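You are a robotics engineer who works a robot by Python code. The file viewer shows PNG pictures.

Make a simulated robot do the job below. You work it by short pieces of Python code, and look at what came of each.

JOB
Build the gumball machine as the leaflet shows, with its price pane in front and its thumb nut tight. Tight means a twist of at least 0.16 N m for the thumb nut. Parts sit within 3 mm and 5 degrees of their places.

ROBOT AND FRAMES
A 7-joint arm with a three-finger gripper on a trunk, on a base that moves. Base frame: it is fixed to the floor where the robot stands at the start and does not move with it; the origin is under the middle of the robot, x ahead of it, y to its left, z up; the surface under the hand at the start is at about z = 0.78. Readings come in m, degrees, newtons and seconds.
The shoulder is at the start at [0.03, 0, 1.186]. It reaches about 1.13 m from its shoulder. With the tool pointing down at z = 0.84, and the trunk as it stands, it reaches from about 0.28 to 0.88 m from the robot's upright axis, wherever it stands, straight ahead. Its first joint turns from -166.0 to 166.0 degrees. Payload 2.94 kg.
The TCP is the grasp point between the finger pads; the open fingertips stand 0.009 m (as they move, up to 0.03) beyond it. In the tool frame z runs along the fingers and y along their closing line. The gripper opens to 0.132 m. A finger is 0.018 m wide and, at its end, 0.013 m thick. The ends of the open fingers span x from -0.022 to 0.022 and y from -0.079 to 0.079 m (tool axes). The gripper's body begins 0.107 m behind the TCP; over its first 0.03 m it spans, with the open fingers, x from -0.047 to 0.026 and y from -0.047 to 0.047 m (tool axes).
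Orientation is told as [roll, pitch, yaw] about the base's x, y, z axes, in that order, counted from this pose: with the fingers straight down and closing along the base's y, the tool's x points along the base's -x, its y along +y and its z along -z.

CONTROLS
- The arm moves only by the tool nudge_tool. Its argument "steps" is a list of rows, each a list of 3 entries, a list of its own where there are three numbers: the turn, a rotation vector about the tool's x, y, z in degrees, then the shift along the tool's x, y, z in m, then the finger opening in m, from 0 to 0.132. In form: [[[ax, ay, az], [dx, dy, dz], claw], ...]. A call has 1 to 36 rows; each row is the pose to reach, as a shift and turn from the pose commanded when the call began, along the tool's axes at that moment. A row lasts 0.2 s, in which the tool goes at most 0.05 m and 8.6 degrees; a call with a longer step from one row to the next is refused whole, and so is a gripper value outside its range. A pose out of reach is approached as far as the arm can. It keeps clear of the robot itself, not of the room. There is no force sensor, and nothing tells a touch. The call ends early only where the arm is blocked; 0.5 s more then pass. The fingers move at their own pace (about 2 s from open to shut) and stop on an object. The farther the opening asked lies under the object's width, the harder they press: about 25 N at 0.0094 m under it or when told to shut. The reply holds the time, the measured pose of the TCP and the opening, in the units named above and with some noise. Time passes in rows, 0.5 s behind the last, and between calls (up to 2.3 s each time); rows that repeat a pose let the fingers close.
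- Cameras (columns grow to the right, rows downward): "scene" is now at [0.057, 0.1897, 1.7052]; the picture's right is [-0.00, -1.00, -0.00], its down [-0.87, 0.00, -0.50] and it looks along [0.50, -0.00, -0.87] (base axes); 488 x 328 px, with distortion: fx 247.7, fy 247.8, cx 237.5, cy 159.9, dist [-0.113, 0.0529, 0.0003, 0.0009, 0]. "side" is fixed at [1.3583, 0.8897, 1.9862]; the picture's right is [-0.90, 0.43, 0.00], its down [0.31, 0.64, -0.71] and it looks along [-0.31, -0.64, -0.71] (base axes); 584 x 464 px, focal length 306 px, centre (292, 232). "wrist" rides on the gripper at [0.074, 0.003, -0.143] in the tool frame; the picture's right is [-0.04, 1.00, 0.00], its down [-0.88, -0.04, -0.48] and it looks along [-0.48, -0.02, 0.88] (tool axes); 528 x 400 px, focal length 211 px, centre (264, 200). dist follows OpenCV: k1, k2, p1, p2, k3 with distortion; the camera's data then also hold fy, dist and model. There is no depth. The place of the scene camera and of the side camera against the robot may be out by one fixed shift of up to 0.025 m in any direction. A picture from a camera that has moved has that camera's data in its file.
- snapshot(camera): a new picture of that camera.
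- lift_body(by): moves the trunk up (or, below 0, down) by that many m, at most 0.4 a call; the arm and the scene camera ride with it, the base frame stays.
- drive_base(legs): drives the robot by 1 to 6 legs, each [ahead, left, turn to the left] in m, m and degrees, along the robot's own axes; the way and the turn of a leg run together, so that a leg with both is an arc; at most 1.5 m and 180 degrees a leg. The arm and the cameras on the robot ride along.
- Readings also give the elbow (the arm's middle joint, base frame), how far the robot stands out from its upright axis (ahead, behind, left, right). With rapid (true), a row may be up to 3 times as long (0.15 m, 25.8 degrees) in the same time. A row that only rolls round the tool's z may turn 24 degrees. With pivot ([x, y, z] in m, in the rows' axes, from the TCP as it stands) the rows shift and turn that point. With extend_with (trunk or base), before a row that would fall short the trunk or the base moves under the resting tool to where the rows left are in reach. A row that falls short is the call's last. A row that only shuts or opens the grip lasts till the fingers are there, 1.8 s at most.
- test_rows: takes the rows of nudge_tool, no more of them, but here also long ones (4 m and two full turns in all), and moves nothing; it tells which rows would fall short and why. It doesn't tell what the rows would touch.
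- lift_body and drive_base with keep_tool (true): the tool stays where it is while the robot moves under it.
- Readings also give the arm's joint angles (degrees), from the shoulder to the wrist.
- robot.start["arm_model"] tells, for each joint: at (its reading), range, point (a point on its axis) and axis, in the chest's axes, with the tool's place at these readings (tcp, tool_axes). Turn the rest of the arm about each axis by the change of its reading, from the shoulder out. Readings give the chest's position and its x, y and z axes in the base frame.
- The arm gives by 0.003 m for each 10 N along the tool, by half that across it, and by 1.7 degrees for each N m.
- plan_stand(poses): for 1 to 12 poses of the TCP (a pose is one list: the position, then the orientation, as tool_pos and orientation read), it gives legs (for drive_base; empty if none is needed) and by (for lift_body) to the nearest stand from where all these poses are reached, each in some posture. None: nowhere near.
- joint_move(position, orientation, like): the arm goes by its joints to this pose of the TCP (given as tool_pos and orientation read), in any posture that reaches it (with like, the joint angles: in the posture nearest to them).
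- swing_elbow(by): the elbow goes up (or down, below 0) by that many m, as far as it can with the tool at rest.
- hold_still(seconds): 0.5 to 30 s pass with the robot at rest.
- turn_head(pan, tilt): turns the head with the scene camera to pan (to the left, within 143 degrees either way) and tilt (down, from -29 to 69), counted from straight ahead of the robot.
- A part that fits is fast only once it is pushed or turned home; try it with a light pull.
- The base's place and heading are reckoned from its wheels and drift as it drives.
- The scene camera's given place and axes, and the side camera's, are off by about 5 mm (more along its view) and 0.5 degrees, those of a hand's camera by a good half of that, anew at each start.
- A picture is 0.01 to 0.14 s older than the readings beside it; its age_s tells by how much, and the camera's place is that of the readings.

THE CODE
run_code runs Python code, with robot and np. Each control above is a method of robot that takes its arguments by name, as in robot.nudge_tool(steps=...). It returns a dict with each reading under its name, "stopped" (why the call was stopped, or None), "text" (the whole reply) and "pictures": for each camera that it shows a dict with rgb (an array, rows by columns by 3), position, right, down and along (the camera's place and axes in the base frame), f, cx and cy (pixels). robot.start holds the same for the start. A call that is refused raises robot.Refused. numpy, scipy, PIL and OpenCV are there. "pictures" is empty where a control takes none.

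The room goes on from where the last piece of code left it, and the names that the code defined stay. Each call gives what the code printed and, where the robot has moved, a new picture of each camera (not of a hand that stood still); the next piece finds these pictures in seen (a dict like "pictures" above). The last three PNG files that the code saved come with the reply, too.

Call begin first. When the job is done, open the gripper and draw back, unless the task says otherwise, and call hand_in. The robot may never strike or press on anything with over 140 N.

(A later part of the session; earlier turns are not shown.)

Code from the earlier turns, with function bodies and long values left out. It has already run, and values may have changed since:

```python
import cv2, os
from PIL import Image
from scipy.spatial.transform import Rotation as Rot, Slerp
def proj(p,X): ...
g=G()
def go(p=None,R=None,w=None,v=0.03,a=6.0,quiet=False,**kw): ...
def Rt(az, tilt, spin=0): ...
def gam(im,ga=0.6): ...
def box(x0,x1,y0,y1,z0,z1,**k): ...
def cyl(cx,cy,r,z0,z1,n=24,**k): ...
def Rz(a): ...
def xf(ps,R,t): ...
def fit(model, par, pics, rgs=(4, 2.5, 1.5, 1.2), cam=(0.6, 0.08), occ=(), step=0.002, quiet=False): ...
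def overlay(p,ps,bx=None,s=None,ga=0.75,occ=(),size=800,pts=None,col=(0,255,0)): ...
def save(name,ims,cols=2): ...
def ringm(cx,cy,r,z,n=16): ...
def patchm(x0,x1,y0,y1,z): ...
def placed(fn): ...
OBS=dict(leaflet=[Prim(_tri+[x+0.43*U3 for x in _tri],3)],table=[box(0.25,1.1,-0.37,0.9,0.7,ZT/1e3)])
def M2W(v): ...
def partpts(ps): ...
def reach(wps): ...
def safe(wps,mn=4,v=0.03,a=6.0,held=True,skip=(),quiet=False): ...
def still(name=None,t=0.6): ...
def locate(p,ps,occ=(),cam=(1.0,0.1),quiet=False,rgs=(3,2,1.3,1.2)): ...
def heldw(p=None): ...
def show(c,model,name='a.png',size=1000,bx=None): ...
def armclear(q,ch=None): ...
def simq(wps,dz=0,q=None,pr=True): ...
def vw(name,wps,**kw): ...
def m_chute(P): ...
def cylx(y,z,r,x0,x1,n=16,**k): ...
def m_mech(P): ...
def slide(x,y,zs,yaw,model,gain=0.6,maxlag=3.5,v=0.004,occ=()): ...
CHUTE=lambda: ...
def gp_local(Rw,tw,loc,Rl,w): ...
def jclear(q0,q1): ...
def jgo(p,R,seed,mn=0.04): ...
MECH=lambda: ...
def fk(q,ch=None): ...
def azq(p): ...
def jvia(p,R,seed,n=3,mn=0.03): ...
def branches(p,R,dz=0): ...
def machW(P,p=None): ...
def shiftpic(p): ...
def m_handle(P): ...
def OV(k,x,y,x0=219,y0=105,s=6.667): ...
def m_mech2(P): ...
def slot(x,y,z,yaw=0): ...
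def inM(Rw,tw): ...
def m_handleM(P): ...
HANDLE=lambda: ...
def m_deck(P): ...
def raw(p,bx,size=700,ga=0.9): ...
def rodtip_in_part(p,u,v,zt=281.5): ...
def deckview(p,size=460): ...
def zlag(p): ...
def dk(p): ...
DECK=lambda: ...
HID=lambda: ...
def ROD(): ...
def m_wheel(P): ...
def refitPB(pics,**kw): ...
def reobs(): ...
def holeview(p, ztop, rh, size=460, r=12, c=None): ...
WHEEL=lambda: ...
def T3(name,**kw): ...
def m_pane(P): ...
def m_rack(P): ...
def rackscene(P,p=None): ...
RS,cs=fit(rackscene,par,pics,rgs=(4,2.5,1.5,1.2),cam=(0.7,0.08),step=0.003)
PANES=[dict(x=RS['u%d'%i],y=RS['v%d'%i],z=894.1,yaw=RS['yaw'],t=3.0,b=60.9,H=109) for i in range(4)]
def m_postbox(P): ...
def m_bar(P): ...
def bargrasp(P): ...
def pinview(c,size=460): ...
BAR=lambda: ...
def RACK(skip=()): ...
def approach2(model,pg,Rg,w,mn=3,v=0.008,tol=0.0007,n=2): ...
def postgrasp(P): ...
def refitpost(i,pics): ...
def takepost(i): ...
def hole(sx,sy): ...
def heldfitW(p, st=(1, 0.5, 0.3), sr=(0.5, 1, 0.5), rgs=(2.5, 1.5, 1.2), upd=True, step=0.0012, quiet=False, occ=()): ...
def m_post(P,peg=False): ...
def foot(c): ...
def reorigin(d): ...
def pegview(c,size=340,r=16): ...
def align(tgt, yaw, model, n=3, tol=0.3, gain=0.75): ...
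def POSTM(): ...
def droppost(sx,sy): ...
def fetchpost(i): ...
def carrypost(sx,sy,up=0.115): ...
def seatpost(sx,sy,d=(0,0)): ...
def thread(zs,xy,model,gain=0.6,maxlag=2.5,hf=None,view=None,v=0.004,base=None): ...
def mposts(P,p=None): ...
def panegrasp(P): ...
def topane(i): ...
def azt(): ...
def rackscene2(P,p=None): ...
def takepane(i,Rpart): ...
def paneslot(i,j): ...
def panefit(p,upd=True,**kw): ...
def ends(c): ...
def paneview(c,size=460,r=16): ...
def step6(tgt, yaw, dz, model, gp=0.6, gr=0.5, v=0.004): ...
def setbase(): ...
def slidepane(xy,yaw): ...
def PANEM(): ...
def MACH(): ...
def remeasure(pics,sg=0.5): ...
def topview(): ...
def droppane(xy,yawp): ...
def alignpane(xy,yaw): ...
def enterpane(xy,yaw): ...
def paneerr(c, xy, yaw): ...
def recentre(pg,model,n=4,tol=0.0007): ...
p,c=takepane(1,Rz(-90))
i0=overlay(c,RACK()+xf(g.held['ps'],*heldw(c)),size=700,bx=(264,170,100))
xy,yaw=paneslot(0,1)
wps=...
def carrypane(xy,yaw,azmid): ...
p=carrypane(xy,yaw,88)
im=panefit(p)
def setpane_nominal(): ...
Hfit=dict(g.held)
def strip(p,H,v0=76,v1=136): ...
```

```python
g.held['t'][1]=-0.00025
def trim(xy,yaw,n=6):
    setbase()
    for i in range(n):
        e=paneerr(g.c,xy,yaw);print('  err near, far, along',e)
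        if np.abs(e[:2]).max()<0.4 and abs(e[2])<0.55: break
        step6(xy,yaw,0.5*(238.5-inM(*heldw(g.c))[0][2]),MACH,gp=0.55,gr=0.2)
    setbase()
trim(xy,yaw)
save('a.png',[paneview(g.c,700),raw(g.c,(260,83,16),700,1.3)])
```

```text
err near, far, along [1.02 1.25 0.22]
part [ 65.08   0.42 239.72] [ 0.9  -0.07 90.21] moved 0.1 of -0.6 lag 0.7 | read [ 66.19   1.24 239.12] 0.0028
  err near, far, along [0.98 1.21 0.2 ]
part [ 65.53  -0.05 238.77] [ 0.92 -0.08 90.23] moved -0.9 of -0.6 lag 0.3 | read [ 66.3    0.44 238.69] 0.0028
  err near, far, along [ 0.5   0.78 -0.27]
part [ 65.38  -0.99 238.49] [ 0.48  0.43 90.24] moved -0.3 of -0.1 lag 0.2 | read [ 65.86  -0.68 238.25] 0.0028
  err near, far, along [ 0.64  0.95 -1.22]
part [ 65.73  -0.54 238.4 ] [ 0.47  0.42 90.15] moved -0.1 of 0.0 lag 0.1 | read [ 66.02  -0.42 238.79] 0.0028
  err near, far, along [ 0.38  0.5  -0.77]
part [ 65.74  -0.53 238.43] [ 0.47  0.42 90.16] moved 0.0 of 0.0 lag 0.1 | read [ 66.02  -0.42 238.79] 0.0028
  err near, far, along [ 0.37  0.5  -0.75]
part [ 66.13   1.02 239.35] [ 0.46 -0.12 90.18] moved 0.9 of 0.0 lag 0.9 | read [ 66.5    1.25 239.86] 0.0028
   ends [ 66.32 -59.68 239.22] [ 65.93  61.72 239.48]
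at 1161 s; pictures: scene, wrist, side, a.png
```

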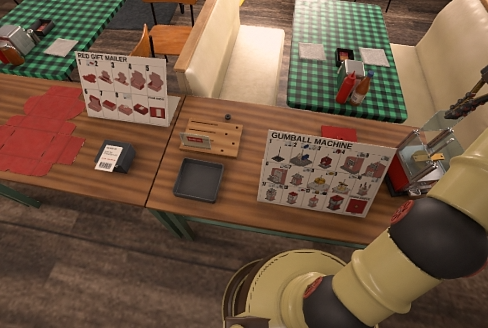

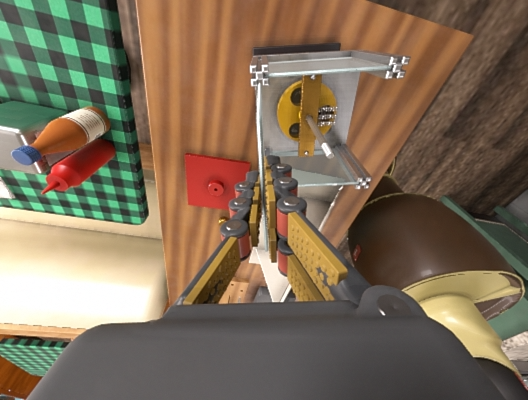

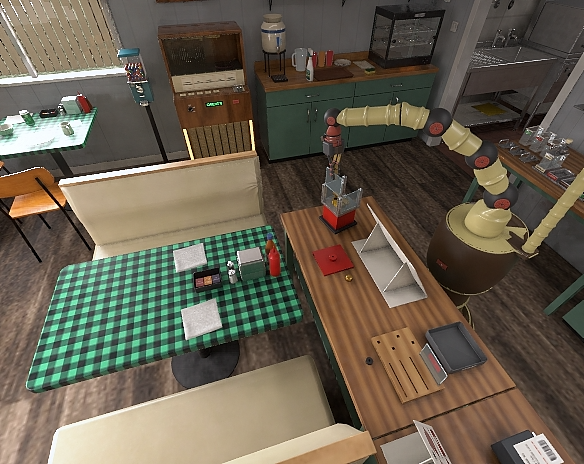

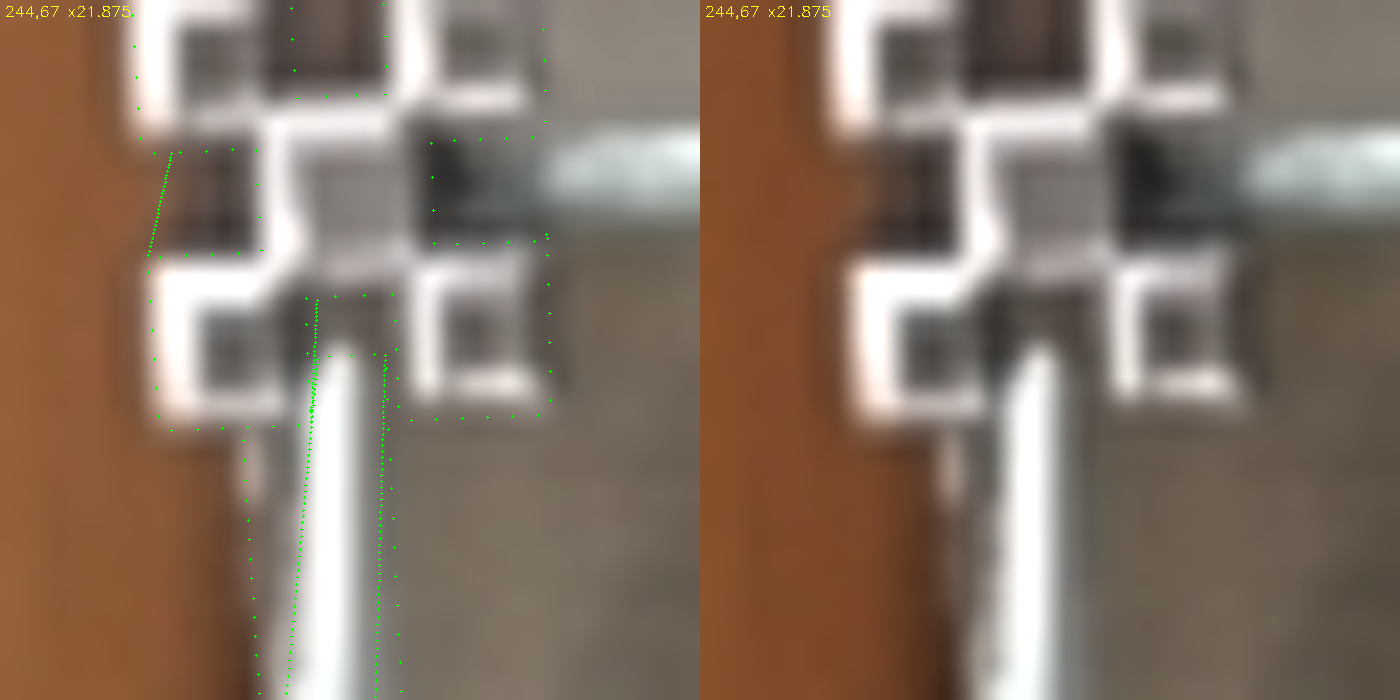

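```python
xy2=xy-[0,0.35]
step6(xy2,yaw,-1,MACH,gp=0.55,gr=0);print(paneerr(g.c,xy2,yaw));setbase()
def enterpane(xy,yaw):
    ims=[]
    for dz in(-1.5,-2,-3,-4):
        c=step6(xy,yaw,dz,MACH,gp=0.4,gr=0.0);ims.append(paneview(c,340))
        if g.lag>2.2: print('lag');save('b.png',ims,4);return False
    save('b.png',ims,4);return inM(*heldw(g.c))[0][2]<230.5
if enterpane(xy2,yaw) and slidepane(xy,yaw):
    z=inM(*heldw(g.c))[0][2];print(z)
    if z<127.6: droppane(xy,yaw-90)
```

```text
part [ 65.66   0.69 237.92] [ 0.53 -0.15 90.23] moved -1.4 of -1.0 lag -0.4 | read [ 66.64   0.67 237.84] 0.0028
[0.37 0.65 0.82]
part [ 66.03   1.16 236.69] [ 0.51 -0.16 90.18] moved -1.2 of -1.5 lag 0.3 | read [ 66.54   1.59 236.36] 0.0028
   ends [ 66.22 -59.54 236.52] [ 65.84  61.86 236.86]
part [ 65.78   0.41 234.48] [ 0.46 -0.14 90.2 ] moved -2.2 of -2.0 lag 0.1 | read [ 65.41   0.85 234.32] 0.0028
   ends [ 65.99 -60.29 234.33] [ 65.56  61.11 234.63]
part [ 66.49  -0.17 232.04] [ 0.53 -0.17 90.24] moved -2.4 of -3.0 lag 0.6 | read [ 67.66  -0.01 231.52] 0.0028
   ends [ 66.75 -60.87 231.86] [ 66.24  60.53 232.21]
part [ 65.92   0.3  228.07] [ 0.49 -0.17 90.2 ] moved -4.0 of -4.0 lag 0.7 | read [ 67.55   0.87 228.61] 0.0028
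   ends [ 66.13 -60.4  227.9 ] [ 65.72  61.   228.25]
part [ 65.18   0.67 212.54] [ 0.47 -0.16 90.23] moved -15.5 of -14.0 lag -0.9 | read [ 65.33   1.72 212.64] 0.0028
part [ 65.64  -0.27 199.42] [ 0.48 -0.18 90.21] moved -13.1 of -14.0 lag 0.0 | read [ 66.31  -0.02 199.79] 0.0028
part [ 66.21   0.39 184.8 ] [ 0.5  -0.18 90.25] moved -14.6 of -14.0 lag -0.6 | read [ 66.9    0.65 185.33] 0.0028
part [ 65.71  -0.81 170.52] [ 0.54 -0.19 90.24] moved -14.3 of -14.0 lag -0.9 | read [ 66.84  -1.77 171.66] 0.0028
part [ 65.99   0.02 157.03] [ 0.53 -0.2  90.23] moved -13.5 of -14.0 lag -0.4 | read [ 66.45   0.17 156.61] 0.0028
part [ 65.6    0.44 143.05] [ 0.55 -0.18 90.24] moved -14.0 of -14.0 lag -0.4 | read [ 66.42   0.19 143.08] 0.0028
part [ 66.48   0.68 130.9 ] [ 0.54 -0.18 90.16] moved -12.2 of -12.6 lag 0.0 | read [ 67.45   0.35 130.32] 0.0028
part [ 66.25   1.11 128.32] [ 0.56 -0.18 90.16] moved -2.6 of -2.5 lag -0.1 | read [ 67.87   0.69 128.29] 0.0028
part [ 66.44   0.99 128.08] [ 0.56 -0.26 90.13] moved -0.2 of -2.0 lag 1.7 | read [ 67.41   0.87 128.14] 0.0028
128.08
at 1180 s; pictures: scene, wrist, side, b.png
```

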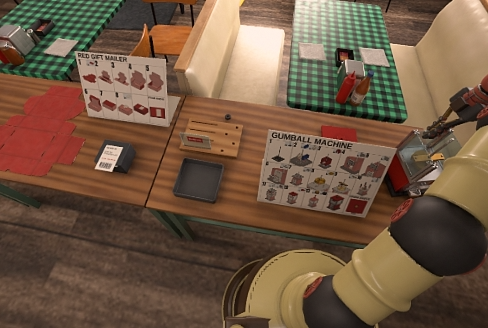

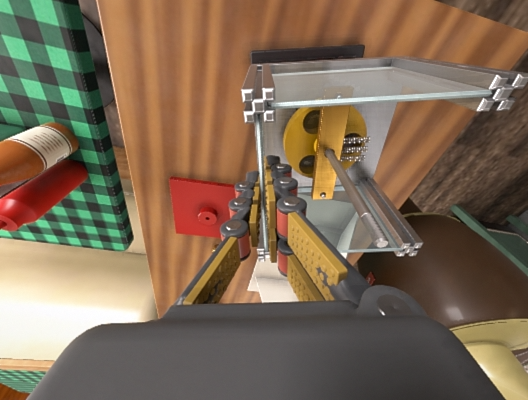

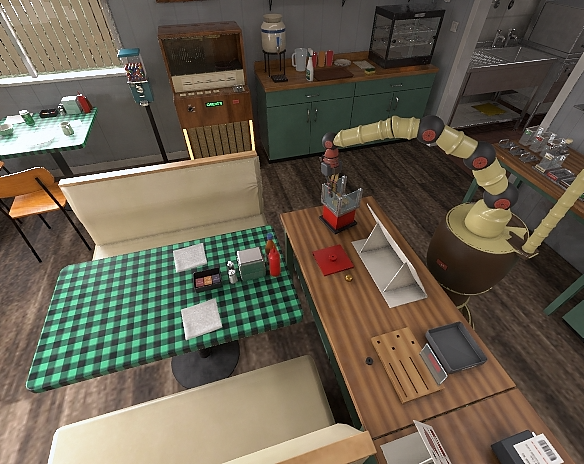

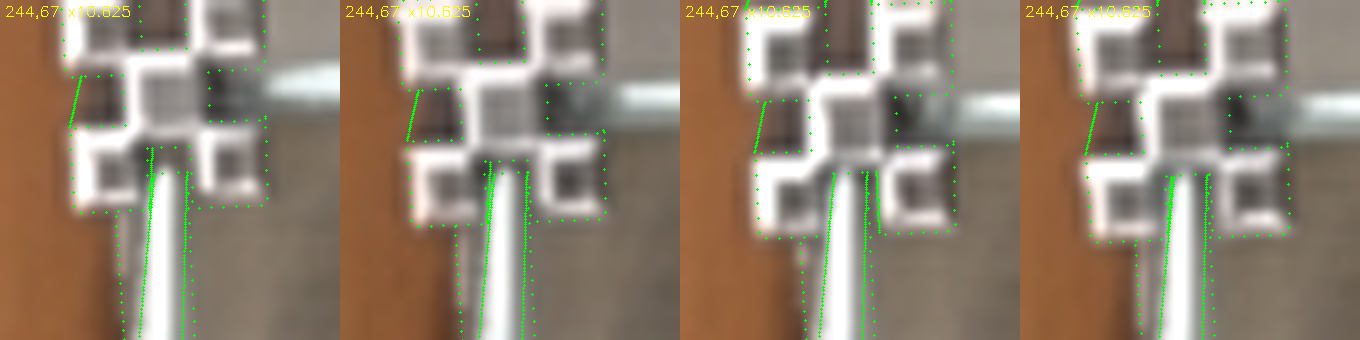

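```python
droppane(xy,yaw-90)
```

```text
width 0.0199
q0 [47.4, 24.6, 19.3, 65.1, 0.1, 70.6, -142.9]
fit n=1722 med=0.22 x0=66.36(0.24) y0=-65.55(0.17) w0=-0.55(0.64) x1=66.01(0.22) y1=66.11(0.29) w1=-2.31(0.72) x2=-65.51(0.23) y2=-66.21(0.17) w2=-1.44(0.60) x3=-65.31(0.19) y3=65.53(0.28) w3=-0.35(0.74)
at 1186 s; pictures: scene, wrist, side, a.png
```

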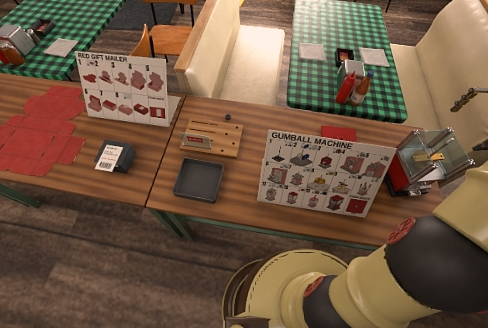

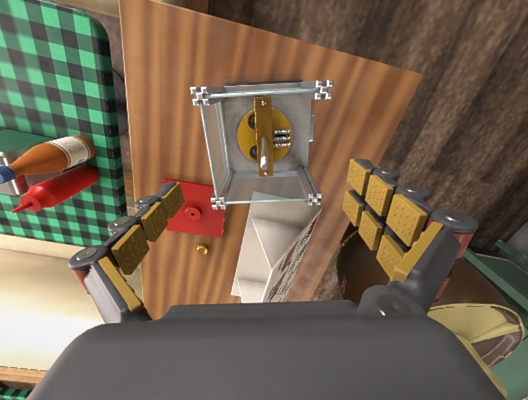

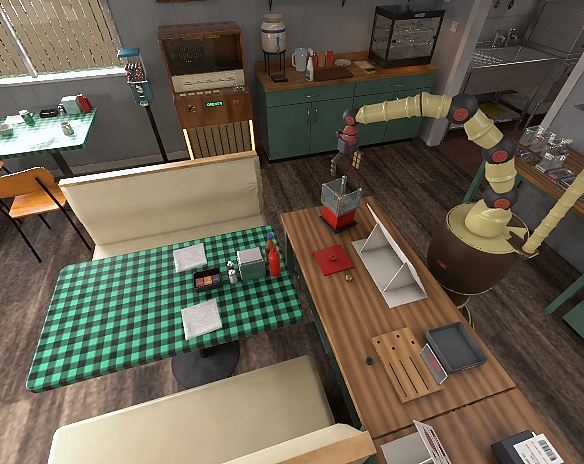

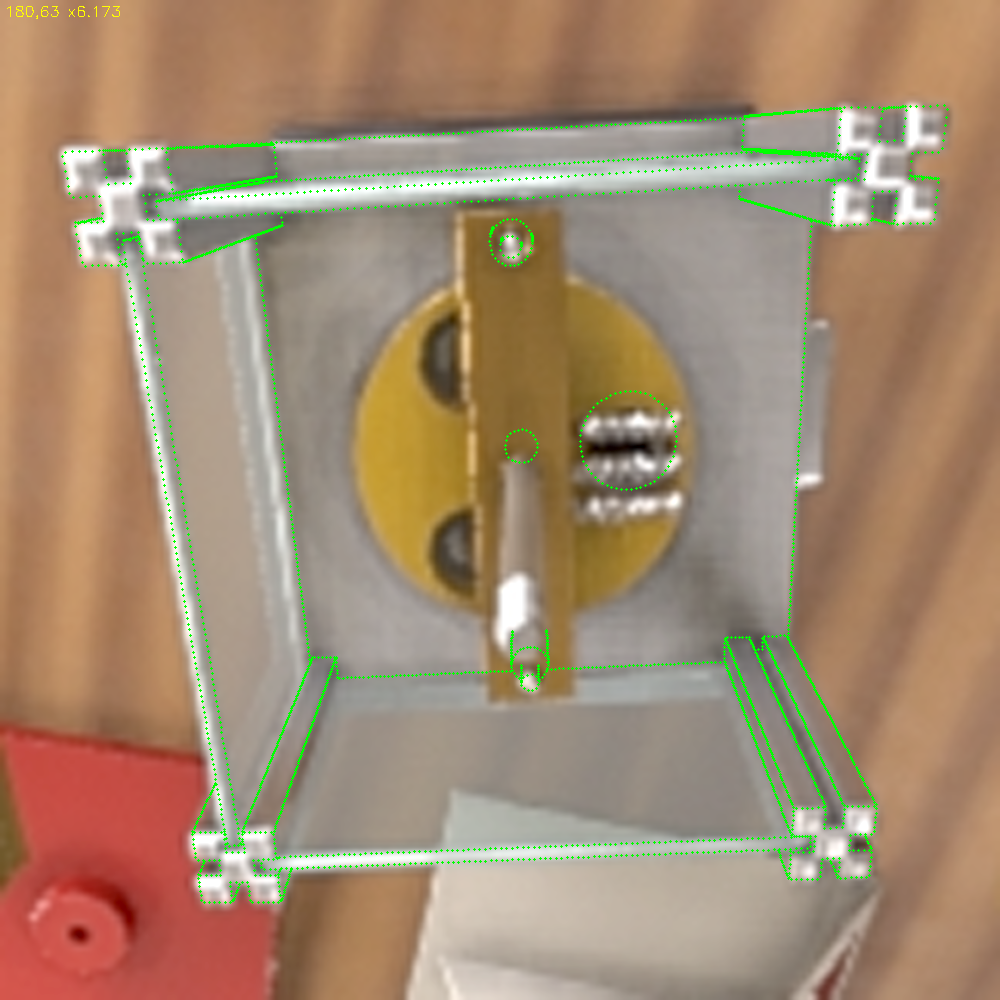

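```python
HOLES=[q for i in range(4) for q in placed(lambda P:[patchm(-5.2,5.2,-5.2,5.2,0.12)])(dict(x=RS['x%d'%i],y=RS['y%d'%i],z=799.5,yaw=RS['yaw']))]
_RACK=RACK
def RACK(skip=()): return _RACK(skip)+HOLES
c=topane(0);c=recentre(panegrasp(PANES[0])[0],RACK)
p,c=takepane(0,Rz(-90));cpick=c;setpane_nominal();g.held['t'][1]=-0.00015
xy,yaw=paneslot(2,3);print(xy,yaw)
p=carrypane(xy,yaw,88);panefit(p,upd=False);alignpane(xy,yaw)
save('a.png',[paneview(g.c,840),strip(cpick,g.held),strip(g.c,g.held)],3)
```

```text
[  52.   37.   21.   38.   11.  100. -146.] [345. 177.  -0.]
[ 29.  14.  36.  53.  15.  74. -82.] [353. 138.  -0.]
[ -9.  16.  35.  60.  10.  66. -75.] [444. 126.  -0.]
[-28.  27.  37.  64.  11.  48. -59.] [696. 103.  -0.]
[-28.  32.  37.  64.  12.  42. -61.] [754. 155.  -0.]
p0 [-27.4, 29.5, 27.7, 72.0, 11.5, 45.0, -60.7]
fit n=482 med=0.16 
 located: vs reading [-0.02 -1.63 -0.56] vs cmd [ 1.75 -2.22 -1.57] [ 0.04  0.27 -0.01]
fit n=1176 med=0.16 ry=-0.03(0.17) x=701.78(0.17) y=714.46(0.30) z=893.36(0.35) yaw=-9.03(0.10)
was {'x': np.float64(702.08), 'y': 714.0, 'z': 893.5, 'yaw': -9.05}
 grasp err [-1.5 -0.6  0. ] reading [-2.2  0.3 -0. ] [-0.   -0.04  0.05]
 grasp err [-0.5 -0.5 -0.1] reading [-1.7 -0.1  0.6] [-0.01 -0.07  0.04]
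 err [-0.5 -0.5 -0.1]
width 0.0086
width 0.0028
fit n=419 med=0.20 
 located: vs reading [ 1.19 -0.14 -1.51] vs cmd [-1.7  -0.67 -0.67] [-0.23 -0.1  -0.03]
  rise [-1.8  0.3 -0.8] [-0.3  0.2 -0.8]
  rise [-3.   0.2 -0.5] [ 0.3 -0.8 -1.3]
  rise [-1.8 -1.1 -0.9] [ 0.3 -0.6 -0.2]
[-65.4119  -0.3426] 89.91516023241456
pp [54.6, 24.4, 17.3, 64.7, 5.4, 81.4, -151.0]
fit n=1957 med=0.31 
 located: vs reading [-0.8   0.8  -0.41] vs cmd [-3.81  1.74  4.82] [-0.39 -0.49  0.29]
fit n=590 med=0.23 x=-0.11(0.04) y=-0.13(0.27) z=0.03(0.29) a=-0.01(0.22) b=-0.51(0.05) c=-0.16(0.05)
  in tool: centre y -0.15, normal [ -0.09 -57.3    0.24]
part [-65.27  -1.74 242.52] [-0.    0.32 89.86] | cmd [-62.56  -1.71 241.19] [ 0.45 -0.44 89.63] | reading [-64.53  -1.49 242.16] w 0.0028
part [-64.71  -0.44 240.83] [ 0.09 -0.03 89.81] moved -1.7 of -2.5 lag 0.8 | read [-64.13  -0.52 240.19] 0.0028
  err near, far, along [-0.59 -0.81 -0.1 ]
part [-65.43  -1.07 239.39] [ 0.08 -0.05 89.87] moved -1.4 of -1.2 lag 0.6 | read [-65.54  -1.51 239.91] 0.0028
  err near, far, along [ 0.06 -0.03 -0.73]
part [-65.18  -0.38 239.51] [ 0.09 -0.06 89.87] moved 0.1 of -0.4 lag 1.1 | read [-65.34   0.06 239.31] 0.0028
  err near, far, along [-0.18 -0.28 -0.04]
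   ends [-65.32 -61.08 239.44] [-65.04  60.32 239.57]
at 1226 s; pictures: scene, wrist, side, a.png
```

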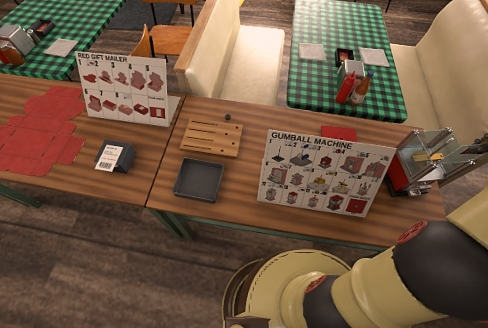

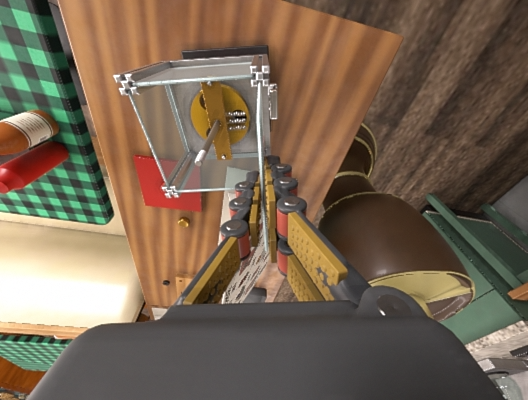

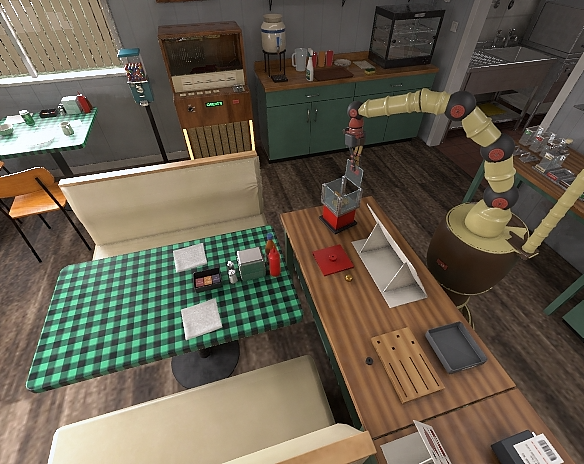

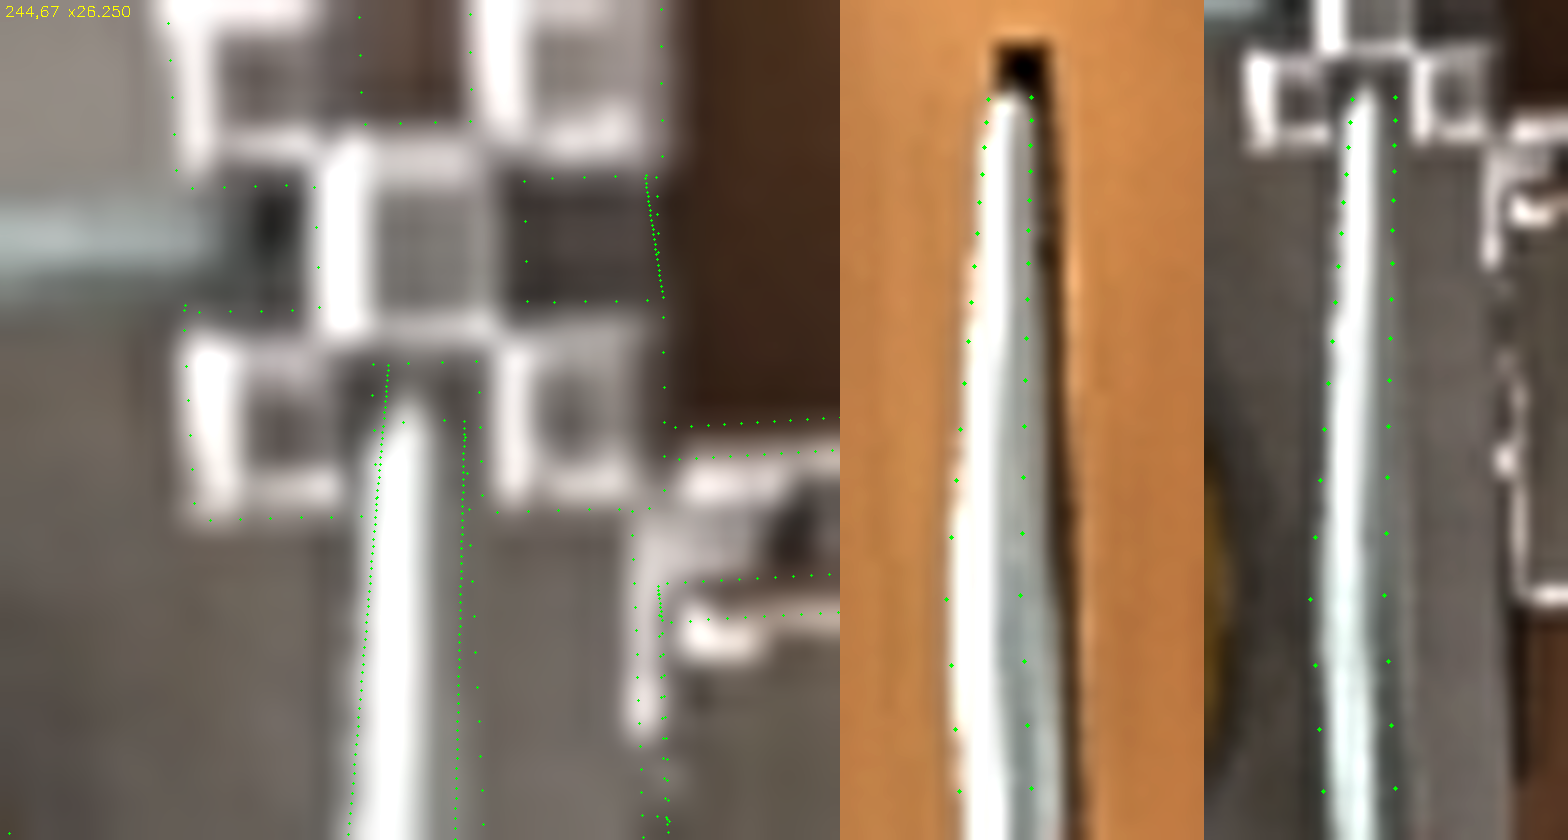

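```python
if enterpane(xy,yaw) and slidepane(xy,yaw):
    z=inM(*heldw(g.c))[0][2];print(z)
    if z<128.3: droppane(xy,yaw-90)
```

```text
part [-65.05  -0.59 238.56] [ 0.05 -0.01 89.82] moved -0.9 of -1.5 lag 0.6 | read [-64.5   -0.6  238.47] 0.0028
   ends [-65.24 -61.29 238.55] [-64.86  60.11 238.57]
part [-65.54   0.11 235.86] [ 0.08  0.   89.81] moved -2.7 of -2.0 lag -0.1 | read [-64.05  -0.53 235.41] 0.0028
   ends [-65.75 -60.59 235.86] [-65.34  60.81 235.86]
part [-65.09   0.26 233.47] [ 0.05 -0.07 89.88] moved -2.4 of -3.0 lag 0.5 | read [-64.47   0.09 233.  ] 0.0028
   ends [-65.22 -60.44 233.4 ] [-64.97  60.96 233.54]
part [-65.68   0.73 229.28] [ 0.1  -0.03 89.86] moved -4.2 of -4.0 lag 0.3 | read [-65.02   0.54 229.08] 0.0028
   ends [-65.84 -59.97 229.25] [-65.53  61.43 229.32]
part [-66.    -0.31 214.88] [ 0.07 -0.01 89.87] moved -14.4 of -14.0 lag -0.1 | read [-65.75  -0.33 214.81] 0.0028
part [-65.23  -0.61 201.15] [ 0.09 -0.13 89.95] moved -13.7 of -14.0 lag 0.1 | read [-64.88   0.53 200.87] 0.0028
part [-64.89  -0.3  186.67] [ 0.1  -0.01 89.87] moved -14.5 of -14.0 lag -0.3 | read [-64.34  -0.01 185.86] 0.0028
part [-65.5   -1.7  173.14] [ 0.12 -0.11 90.02] moved -13.5 of -14.0 lag 0.1 | read [-64.93  -1.84 172.85] 0.0028
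part [-65.83  -1.02 157.76] [ 0.08 -0.23 89.96] moved -15.4 of -14.0 lag -1.2 | read [-64.8   -0.65 157.71] 0.0028
part [-65.15   0.19 144.96] [ 0.11 -0.3  89.96] moved -12.8 of -14.0 lag -0.0 | read [-64.93   0.93 144.9 ] 0.0028
part [-65.17   0.29 131.09] [ 0.2  -0.25 89.94] moved -13.9 of -14.0 lag 0.1 | read [-65.09   0.53 131.17] 0.0028
part [-65.23  -0.01 129.03] [ 0.2  -0.25 89.98] moved -2.1 of -2.5 lag 0.4 | read [-64.62   0.09 128.65] 0.0028
part [-65.3   -0.36 128.24] [ 0.12 -0.08 89.99] moved -0.8 of -2.0 lag 1.7 | read [-64.99   1.21 128.35] 0.0028
128.24
width 0.0199
q0 [47.5, 24.1, 19.3, 65.6, 0.2, 70.7, -142.6]
fit n=1539 med=0.22 x0=66.47(0.24) y0=-65.48(0.17) w0=-0.60(0.61) x1=66.09(0.22) y1=66.47(0.28) w1=-2.35(0.74) x2=-65.21(0.24) y2=-66.23(0.17) w2=-0.51(0.62) x3=-65.34(0.21) y3=65.69(0.29) w3=-0.16(0.75)
at 1250 s; pictures: scene, wrist, side, b.png, a.png
```

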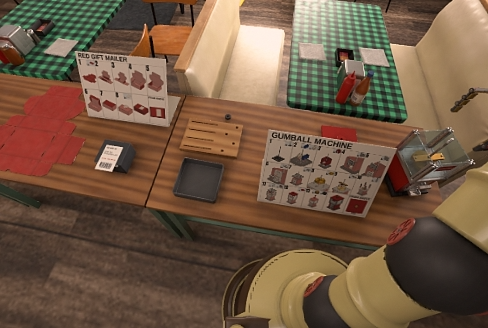

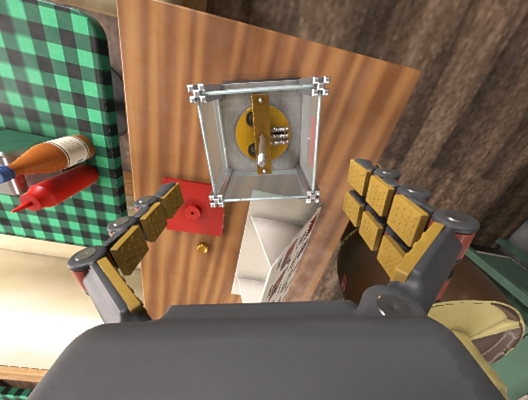

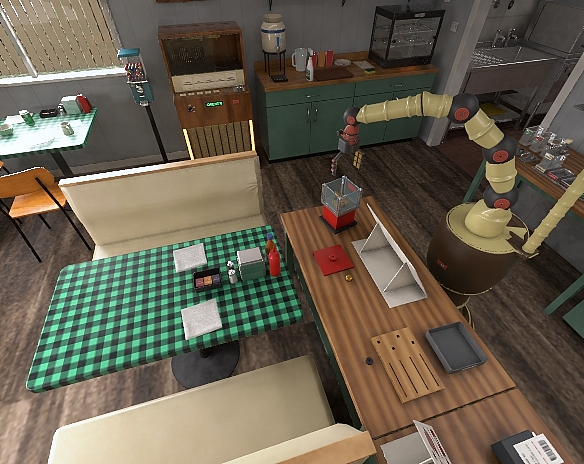

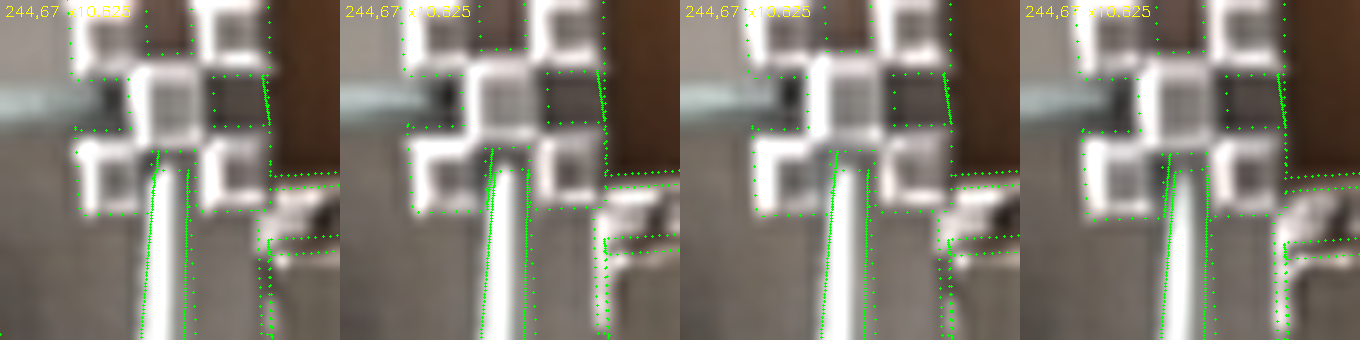

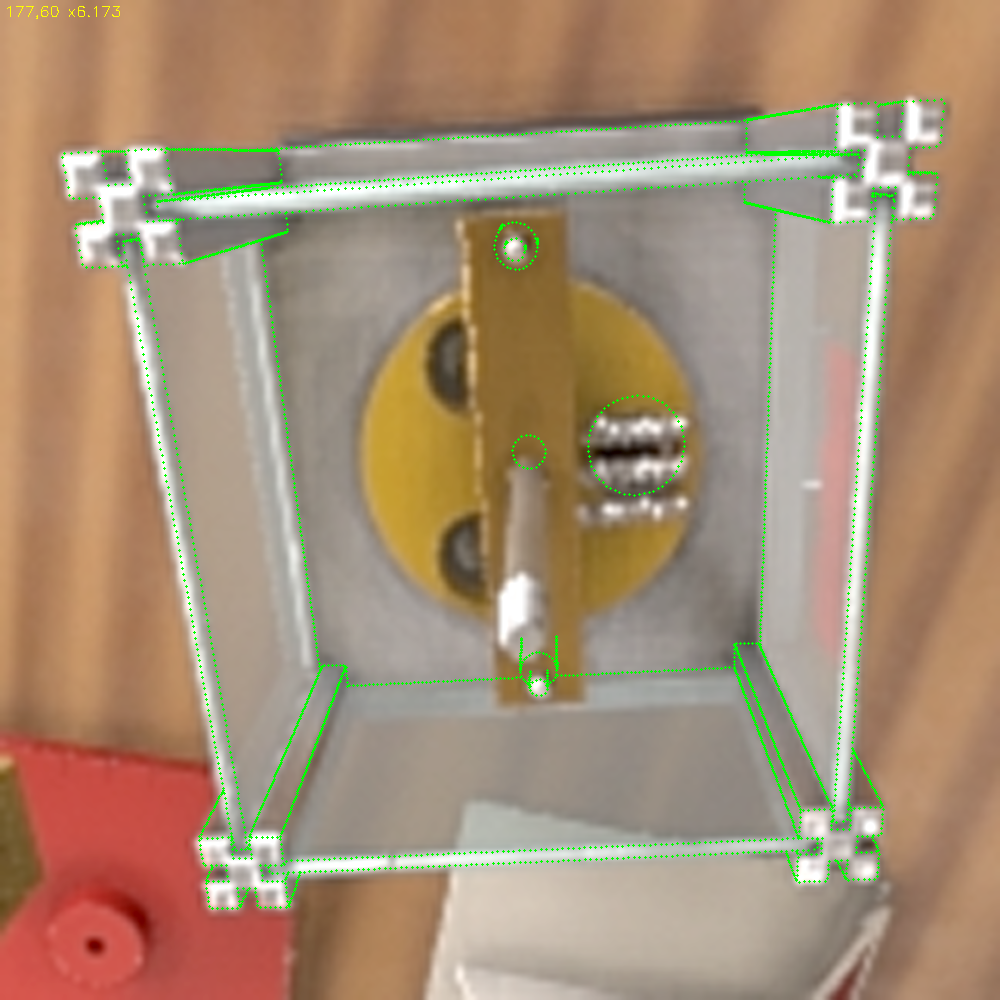

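```python
wps=[(M2W((-40,0,350)),Rt(50,15,0)),(M2W((-110,0,340)),Rt(6,40,0)),(M2W((-125,0,240)),Rt(6,62,0))];simq(wps)
p=vw('q3',wps,mn=15);c=locate(p,MACH());print(inM(np.eye(3),c['position'])[0])
im=overlay(c,MACH()+PANEM(),size=1100,bx=(262,130,125))[::-1,::-1]
save('a.png',[im]);Image.fromarray(gam(cv2.resize(np.ascontiguousarray(p['rgb'][20:240,160:370][::-1,::-1]),None,fx=5,fy=5,interpolation=cv2.INTER_CUBIC),0.7)).save('b.png')
```

```text
[  56.   19.   32.   56.   15.   77. -109.] [331. 171.  -0.]
[  71.    3.   39.   81.   48.   57. -103.] [349. 241.  -0.]
[  79.   14.   44.   85.   76.   64. -139.] [372. 316.  -0.]
q3 [79.2, 14.9, 42.2, 86.8, 77.1, 64.8, -140.2]
fit n=1300 med=0.27 
 located: vs reading [ 0.16  0.33 -0.22] vs cmd [-0.4   2.06  0.77] [-0.41 -0.23 -0.03]
[-288.      4.99  244.18]
at 1255 s; pictures: scene, wrist, side, a.png, b.png
```

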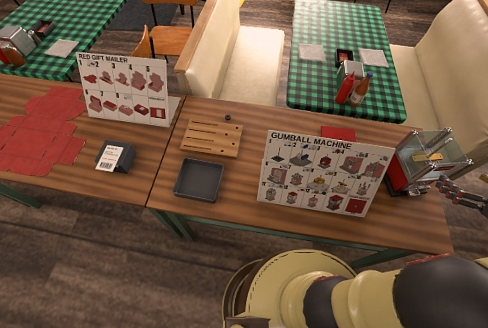

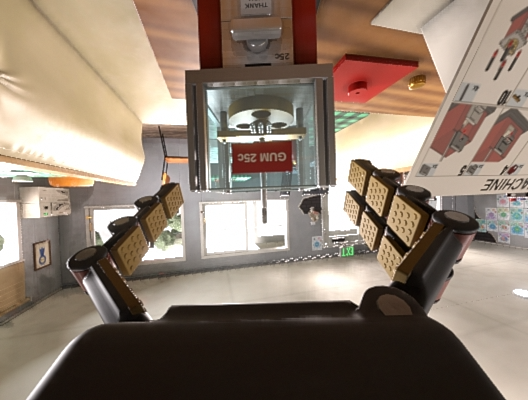

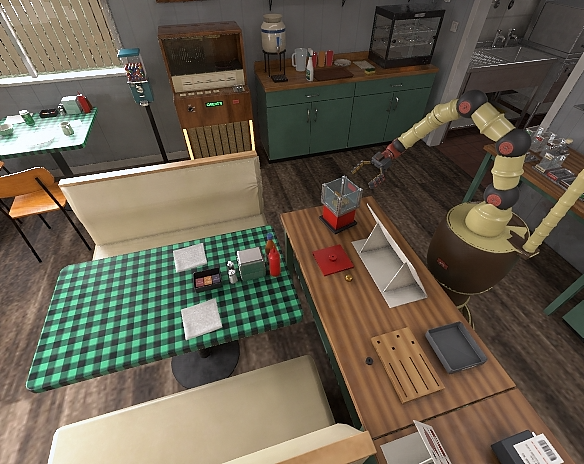

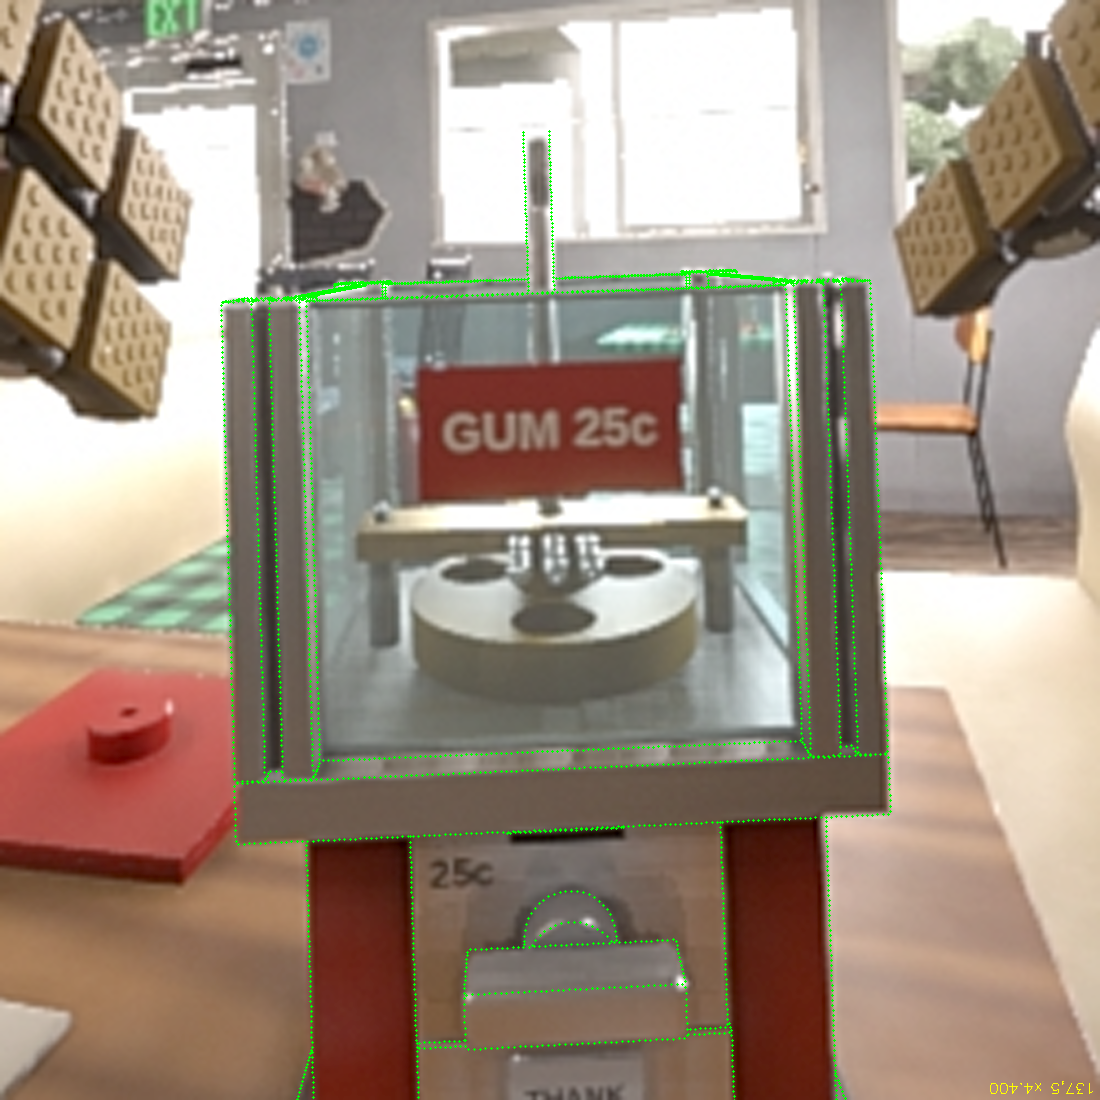

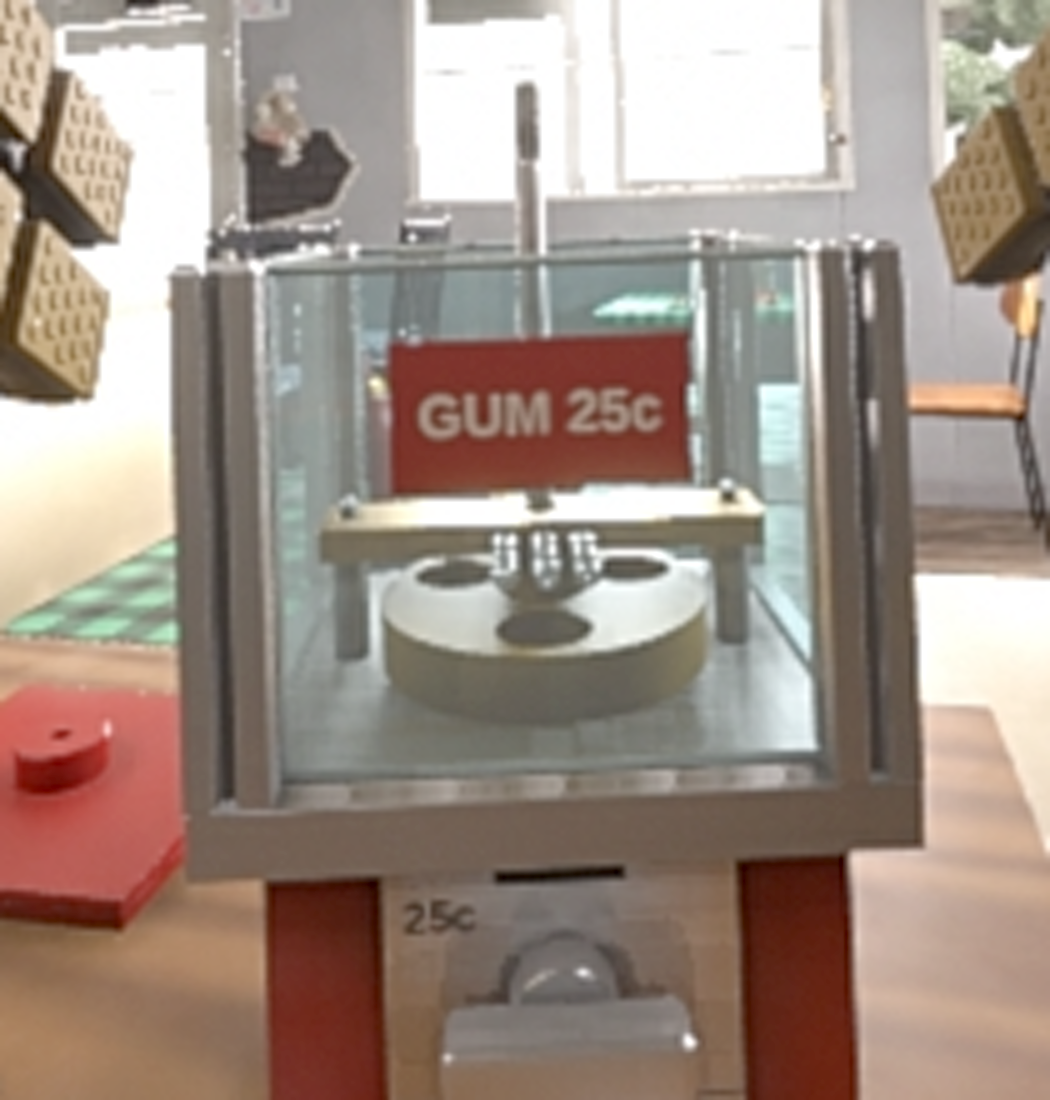

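```python
H1=M2W((-110,0,385))
safe([(M2W((-125,0,330)),Rt(6,40,0)),(H1,Rt(6,25,-70))],mn=15,quiet=True);safe([(H1,Rt(6,25,-130)),(H1,Rt(6,25,180))],mn=15,quiet=True)
Lc=np.array([0.750,0.082,0.81]);R1=Rt(83,24,180)
wps=[(np.array([0.70,0.05,1.18]),Rt(50,24,180),0.07),(Lc+[0,0,0.25],R1),(Lc+[0,-0.005,0.07],R1)];simq(wps+[(Lc+[0,0,0.02],R1)])
pa=vw('l0',wps,mn=15)
pb=vw('l1',[(Lc+[0.01,-0.07,0.07],Rt(83,55,180))],mn=15)
def m_lid(P):
    return [box(-P['a'],P['a'],-P['a'],P['a'],-P['t'],0),cyl(0,0,P['hr'],0,P['hh'],32),ringm(0,0,P['cr'],P['hh']+.12,12)]
parL=dict(x=(750,4),y=(82,4),z=(794,3),yaw=(-6.7,1.5),a=(80,1.5),t=(12,3),hr=(19,2),hh=(16,3),cr=(4.6,.6))
PL,cs=fit(placed(m_lid),parL,[pa,pb],rgs=(6,4,2.5,1.5,1.2),cam=(0.8,0.1))
save('a.png',[overlay(c,placed(m_lid)(PL),size=800) for c in cs])
```

```text
[36. 15. 32. 62. 25. 72. 87.] [359. 139.  -0.]
[31. 32. 33. 47. 22. 79. 61.] [311. 109.  -0.]
[31. 43. 36. 46. 24. 66. 54.] [207.  65.  -0.]
[31. 47. 37. 45. 25. 63. 53.] [198.  52.  -0.]
l0 [31.8, 48.5, 17.8, 63.9, 25.2, 61.9, 51.3]
l1 [41.9, 79.2, 4.1, 34.1, 43.2, 98.0, 47.0]
fit n=655 med=0.19 x=748.03(0.64) y=82.28(0.79) z=792.04(1.68) yaw=-6.26(0.12) a=79.79(0.53) t=1.50(0.79) hr=19.93(0.16) hh=16.93(0.43) cr=4.31(0.21)
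at 1271 s; pictures: scene, wrist, side, a.png
```

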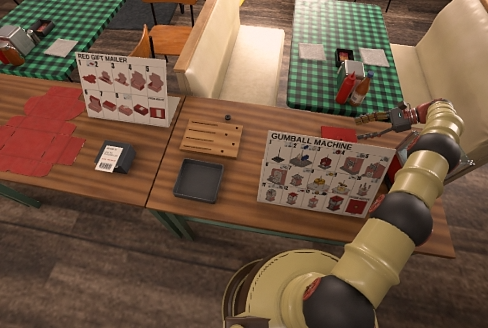

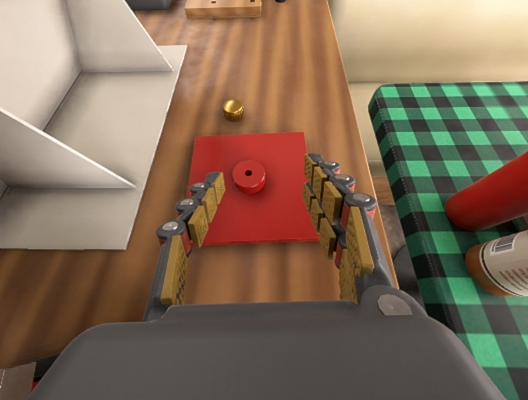

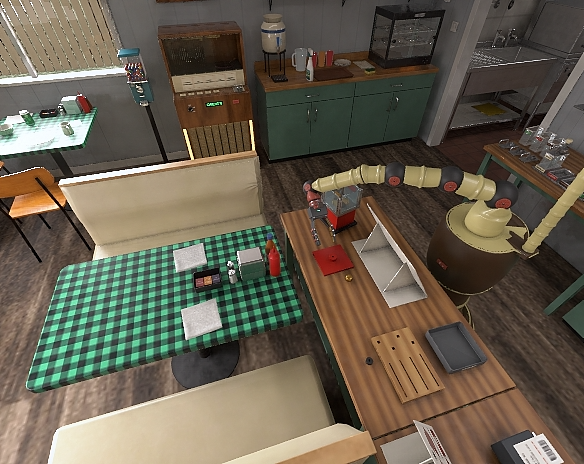

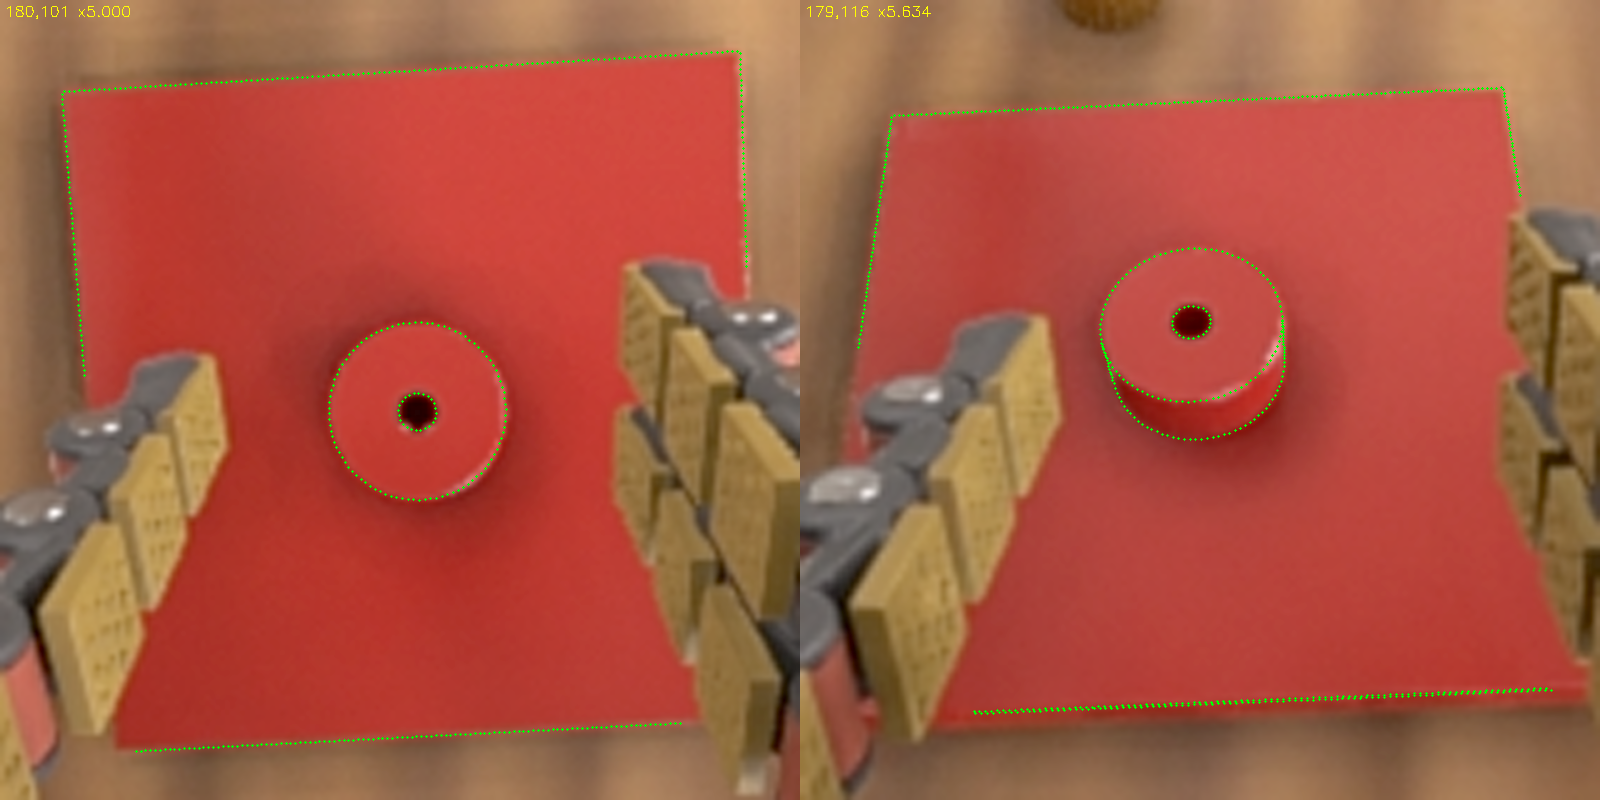

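```python
q=np.array(g.last['joint angles']);_,_,pts=fk(q);print(np.array(pts).round(3));print(armclear(q),armclear(np.array(pa['q'])))
def armobs(q,ch=None):
    _,_,pts=fk(q,ch);s=np.linspace(0,1,60)[:,None]
    X=np.vstack([pts[3]+(pts[5]-pts[3])*s,pts[4]+(pts[5]-pts[4])*s,pts[1]+(pts[3]-pts[1])*s])
    out={}
    for k,ps in OBS.items():
        if k in('table','tray','rack'): continue
        Y=partpts(ps);out[k]=round(np.linalg.norm(X[:,None]-Y[None],axis=2).min()*1000)
    return {k:v for k,v in out.items() if v<160}
print(armobs(q));print(armobs(np.array(pa['q'])))
s=seen['side'];sc=seen['scene']
save('a.png',[cv2.resize(s['rgb'][150:270,290:430],(840,720),interpolation=cv2.INTER_CUBIC),cv2.resize(sc['rgb'][90:210,330:470],(840,720),interpolation=cv2.INTER_CUBIC)])
```

```text
[[ 0.103  0.344  0.99 ]
 [ 0.102  0.344  1.168]
 [ 0.267  0.2    1.211]
 [ 0.438  0.05   1.196]
 [ 0.541 -0.04   1.173]
 [ 0.729 -0.204  1.044]
 [ 0.736 -0.147  1.004]]
(71, 56) (205, 74)
{'leaflet': 115, 'rod': 66, 'deck': 144, 'wheel': 148, 'bar': 145, 'mpost1': 60, 'mpost2': 70, 'mpost4': 117, 'mpane1': 74, 'mpane2': 75, 'mpane3': 54, 'mpane4': 124}
{'mpost2': 143, 'mpane2': 155, 'mpane3': 152}
at 1271 s; pictures: a.png
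```

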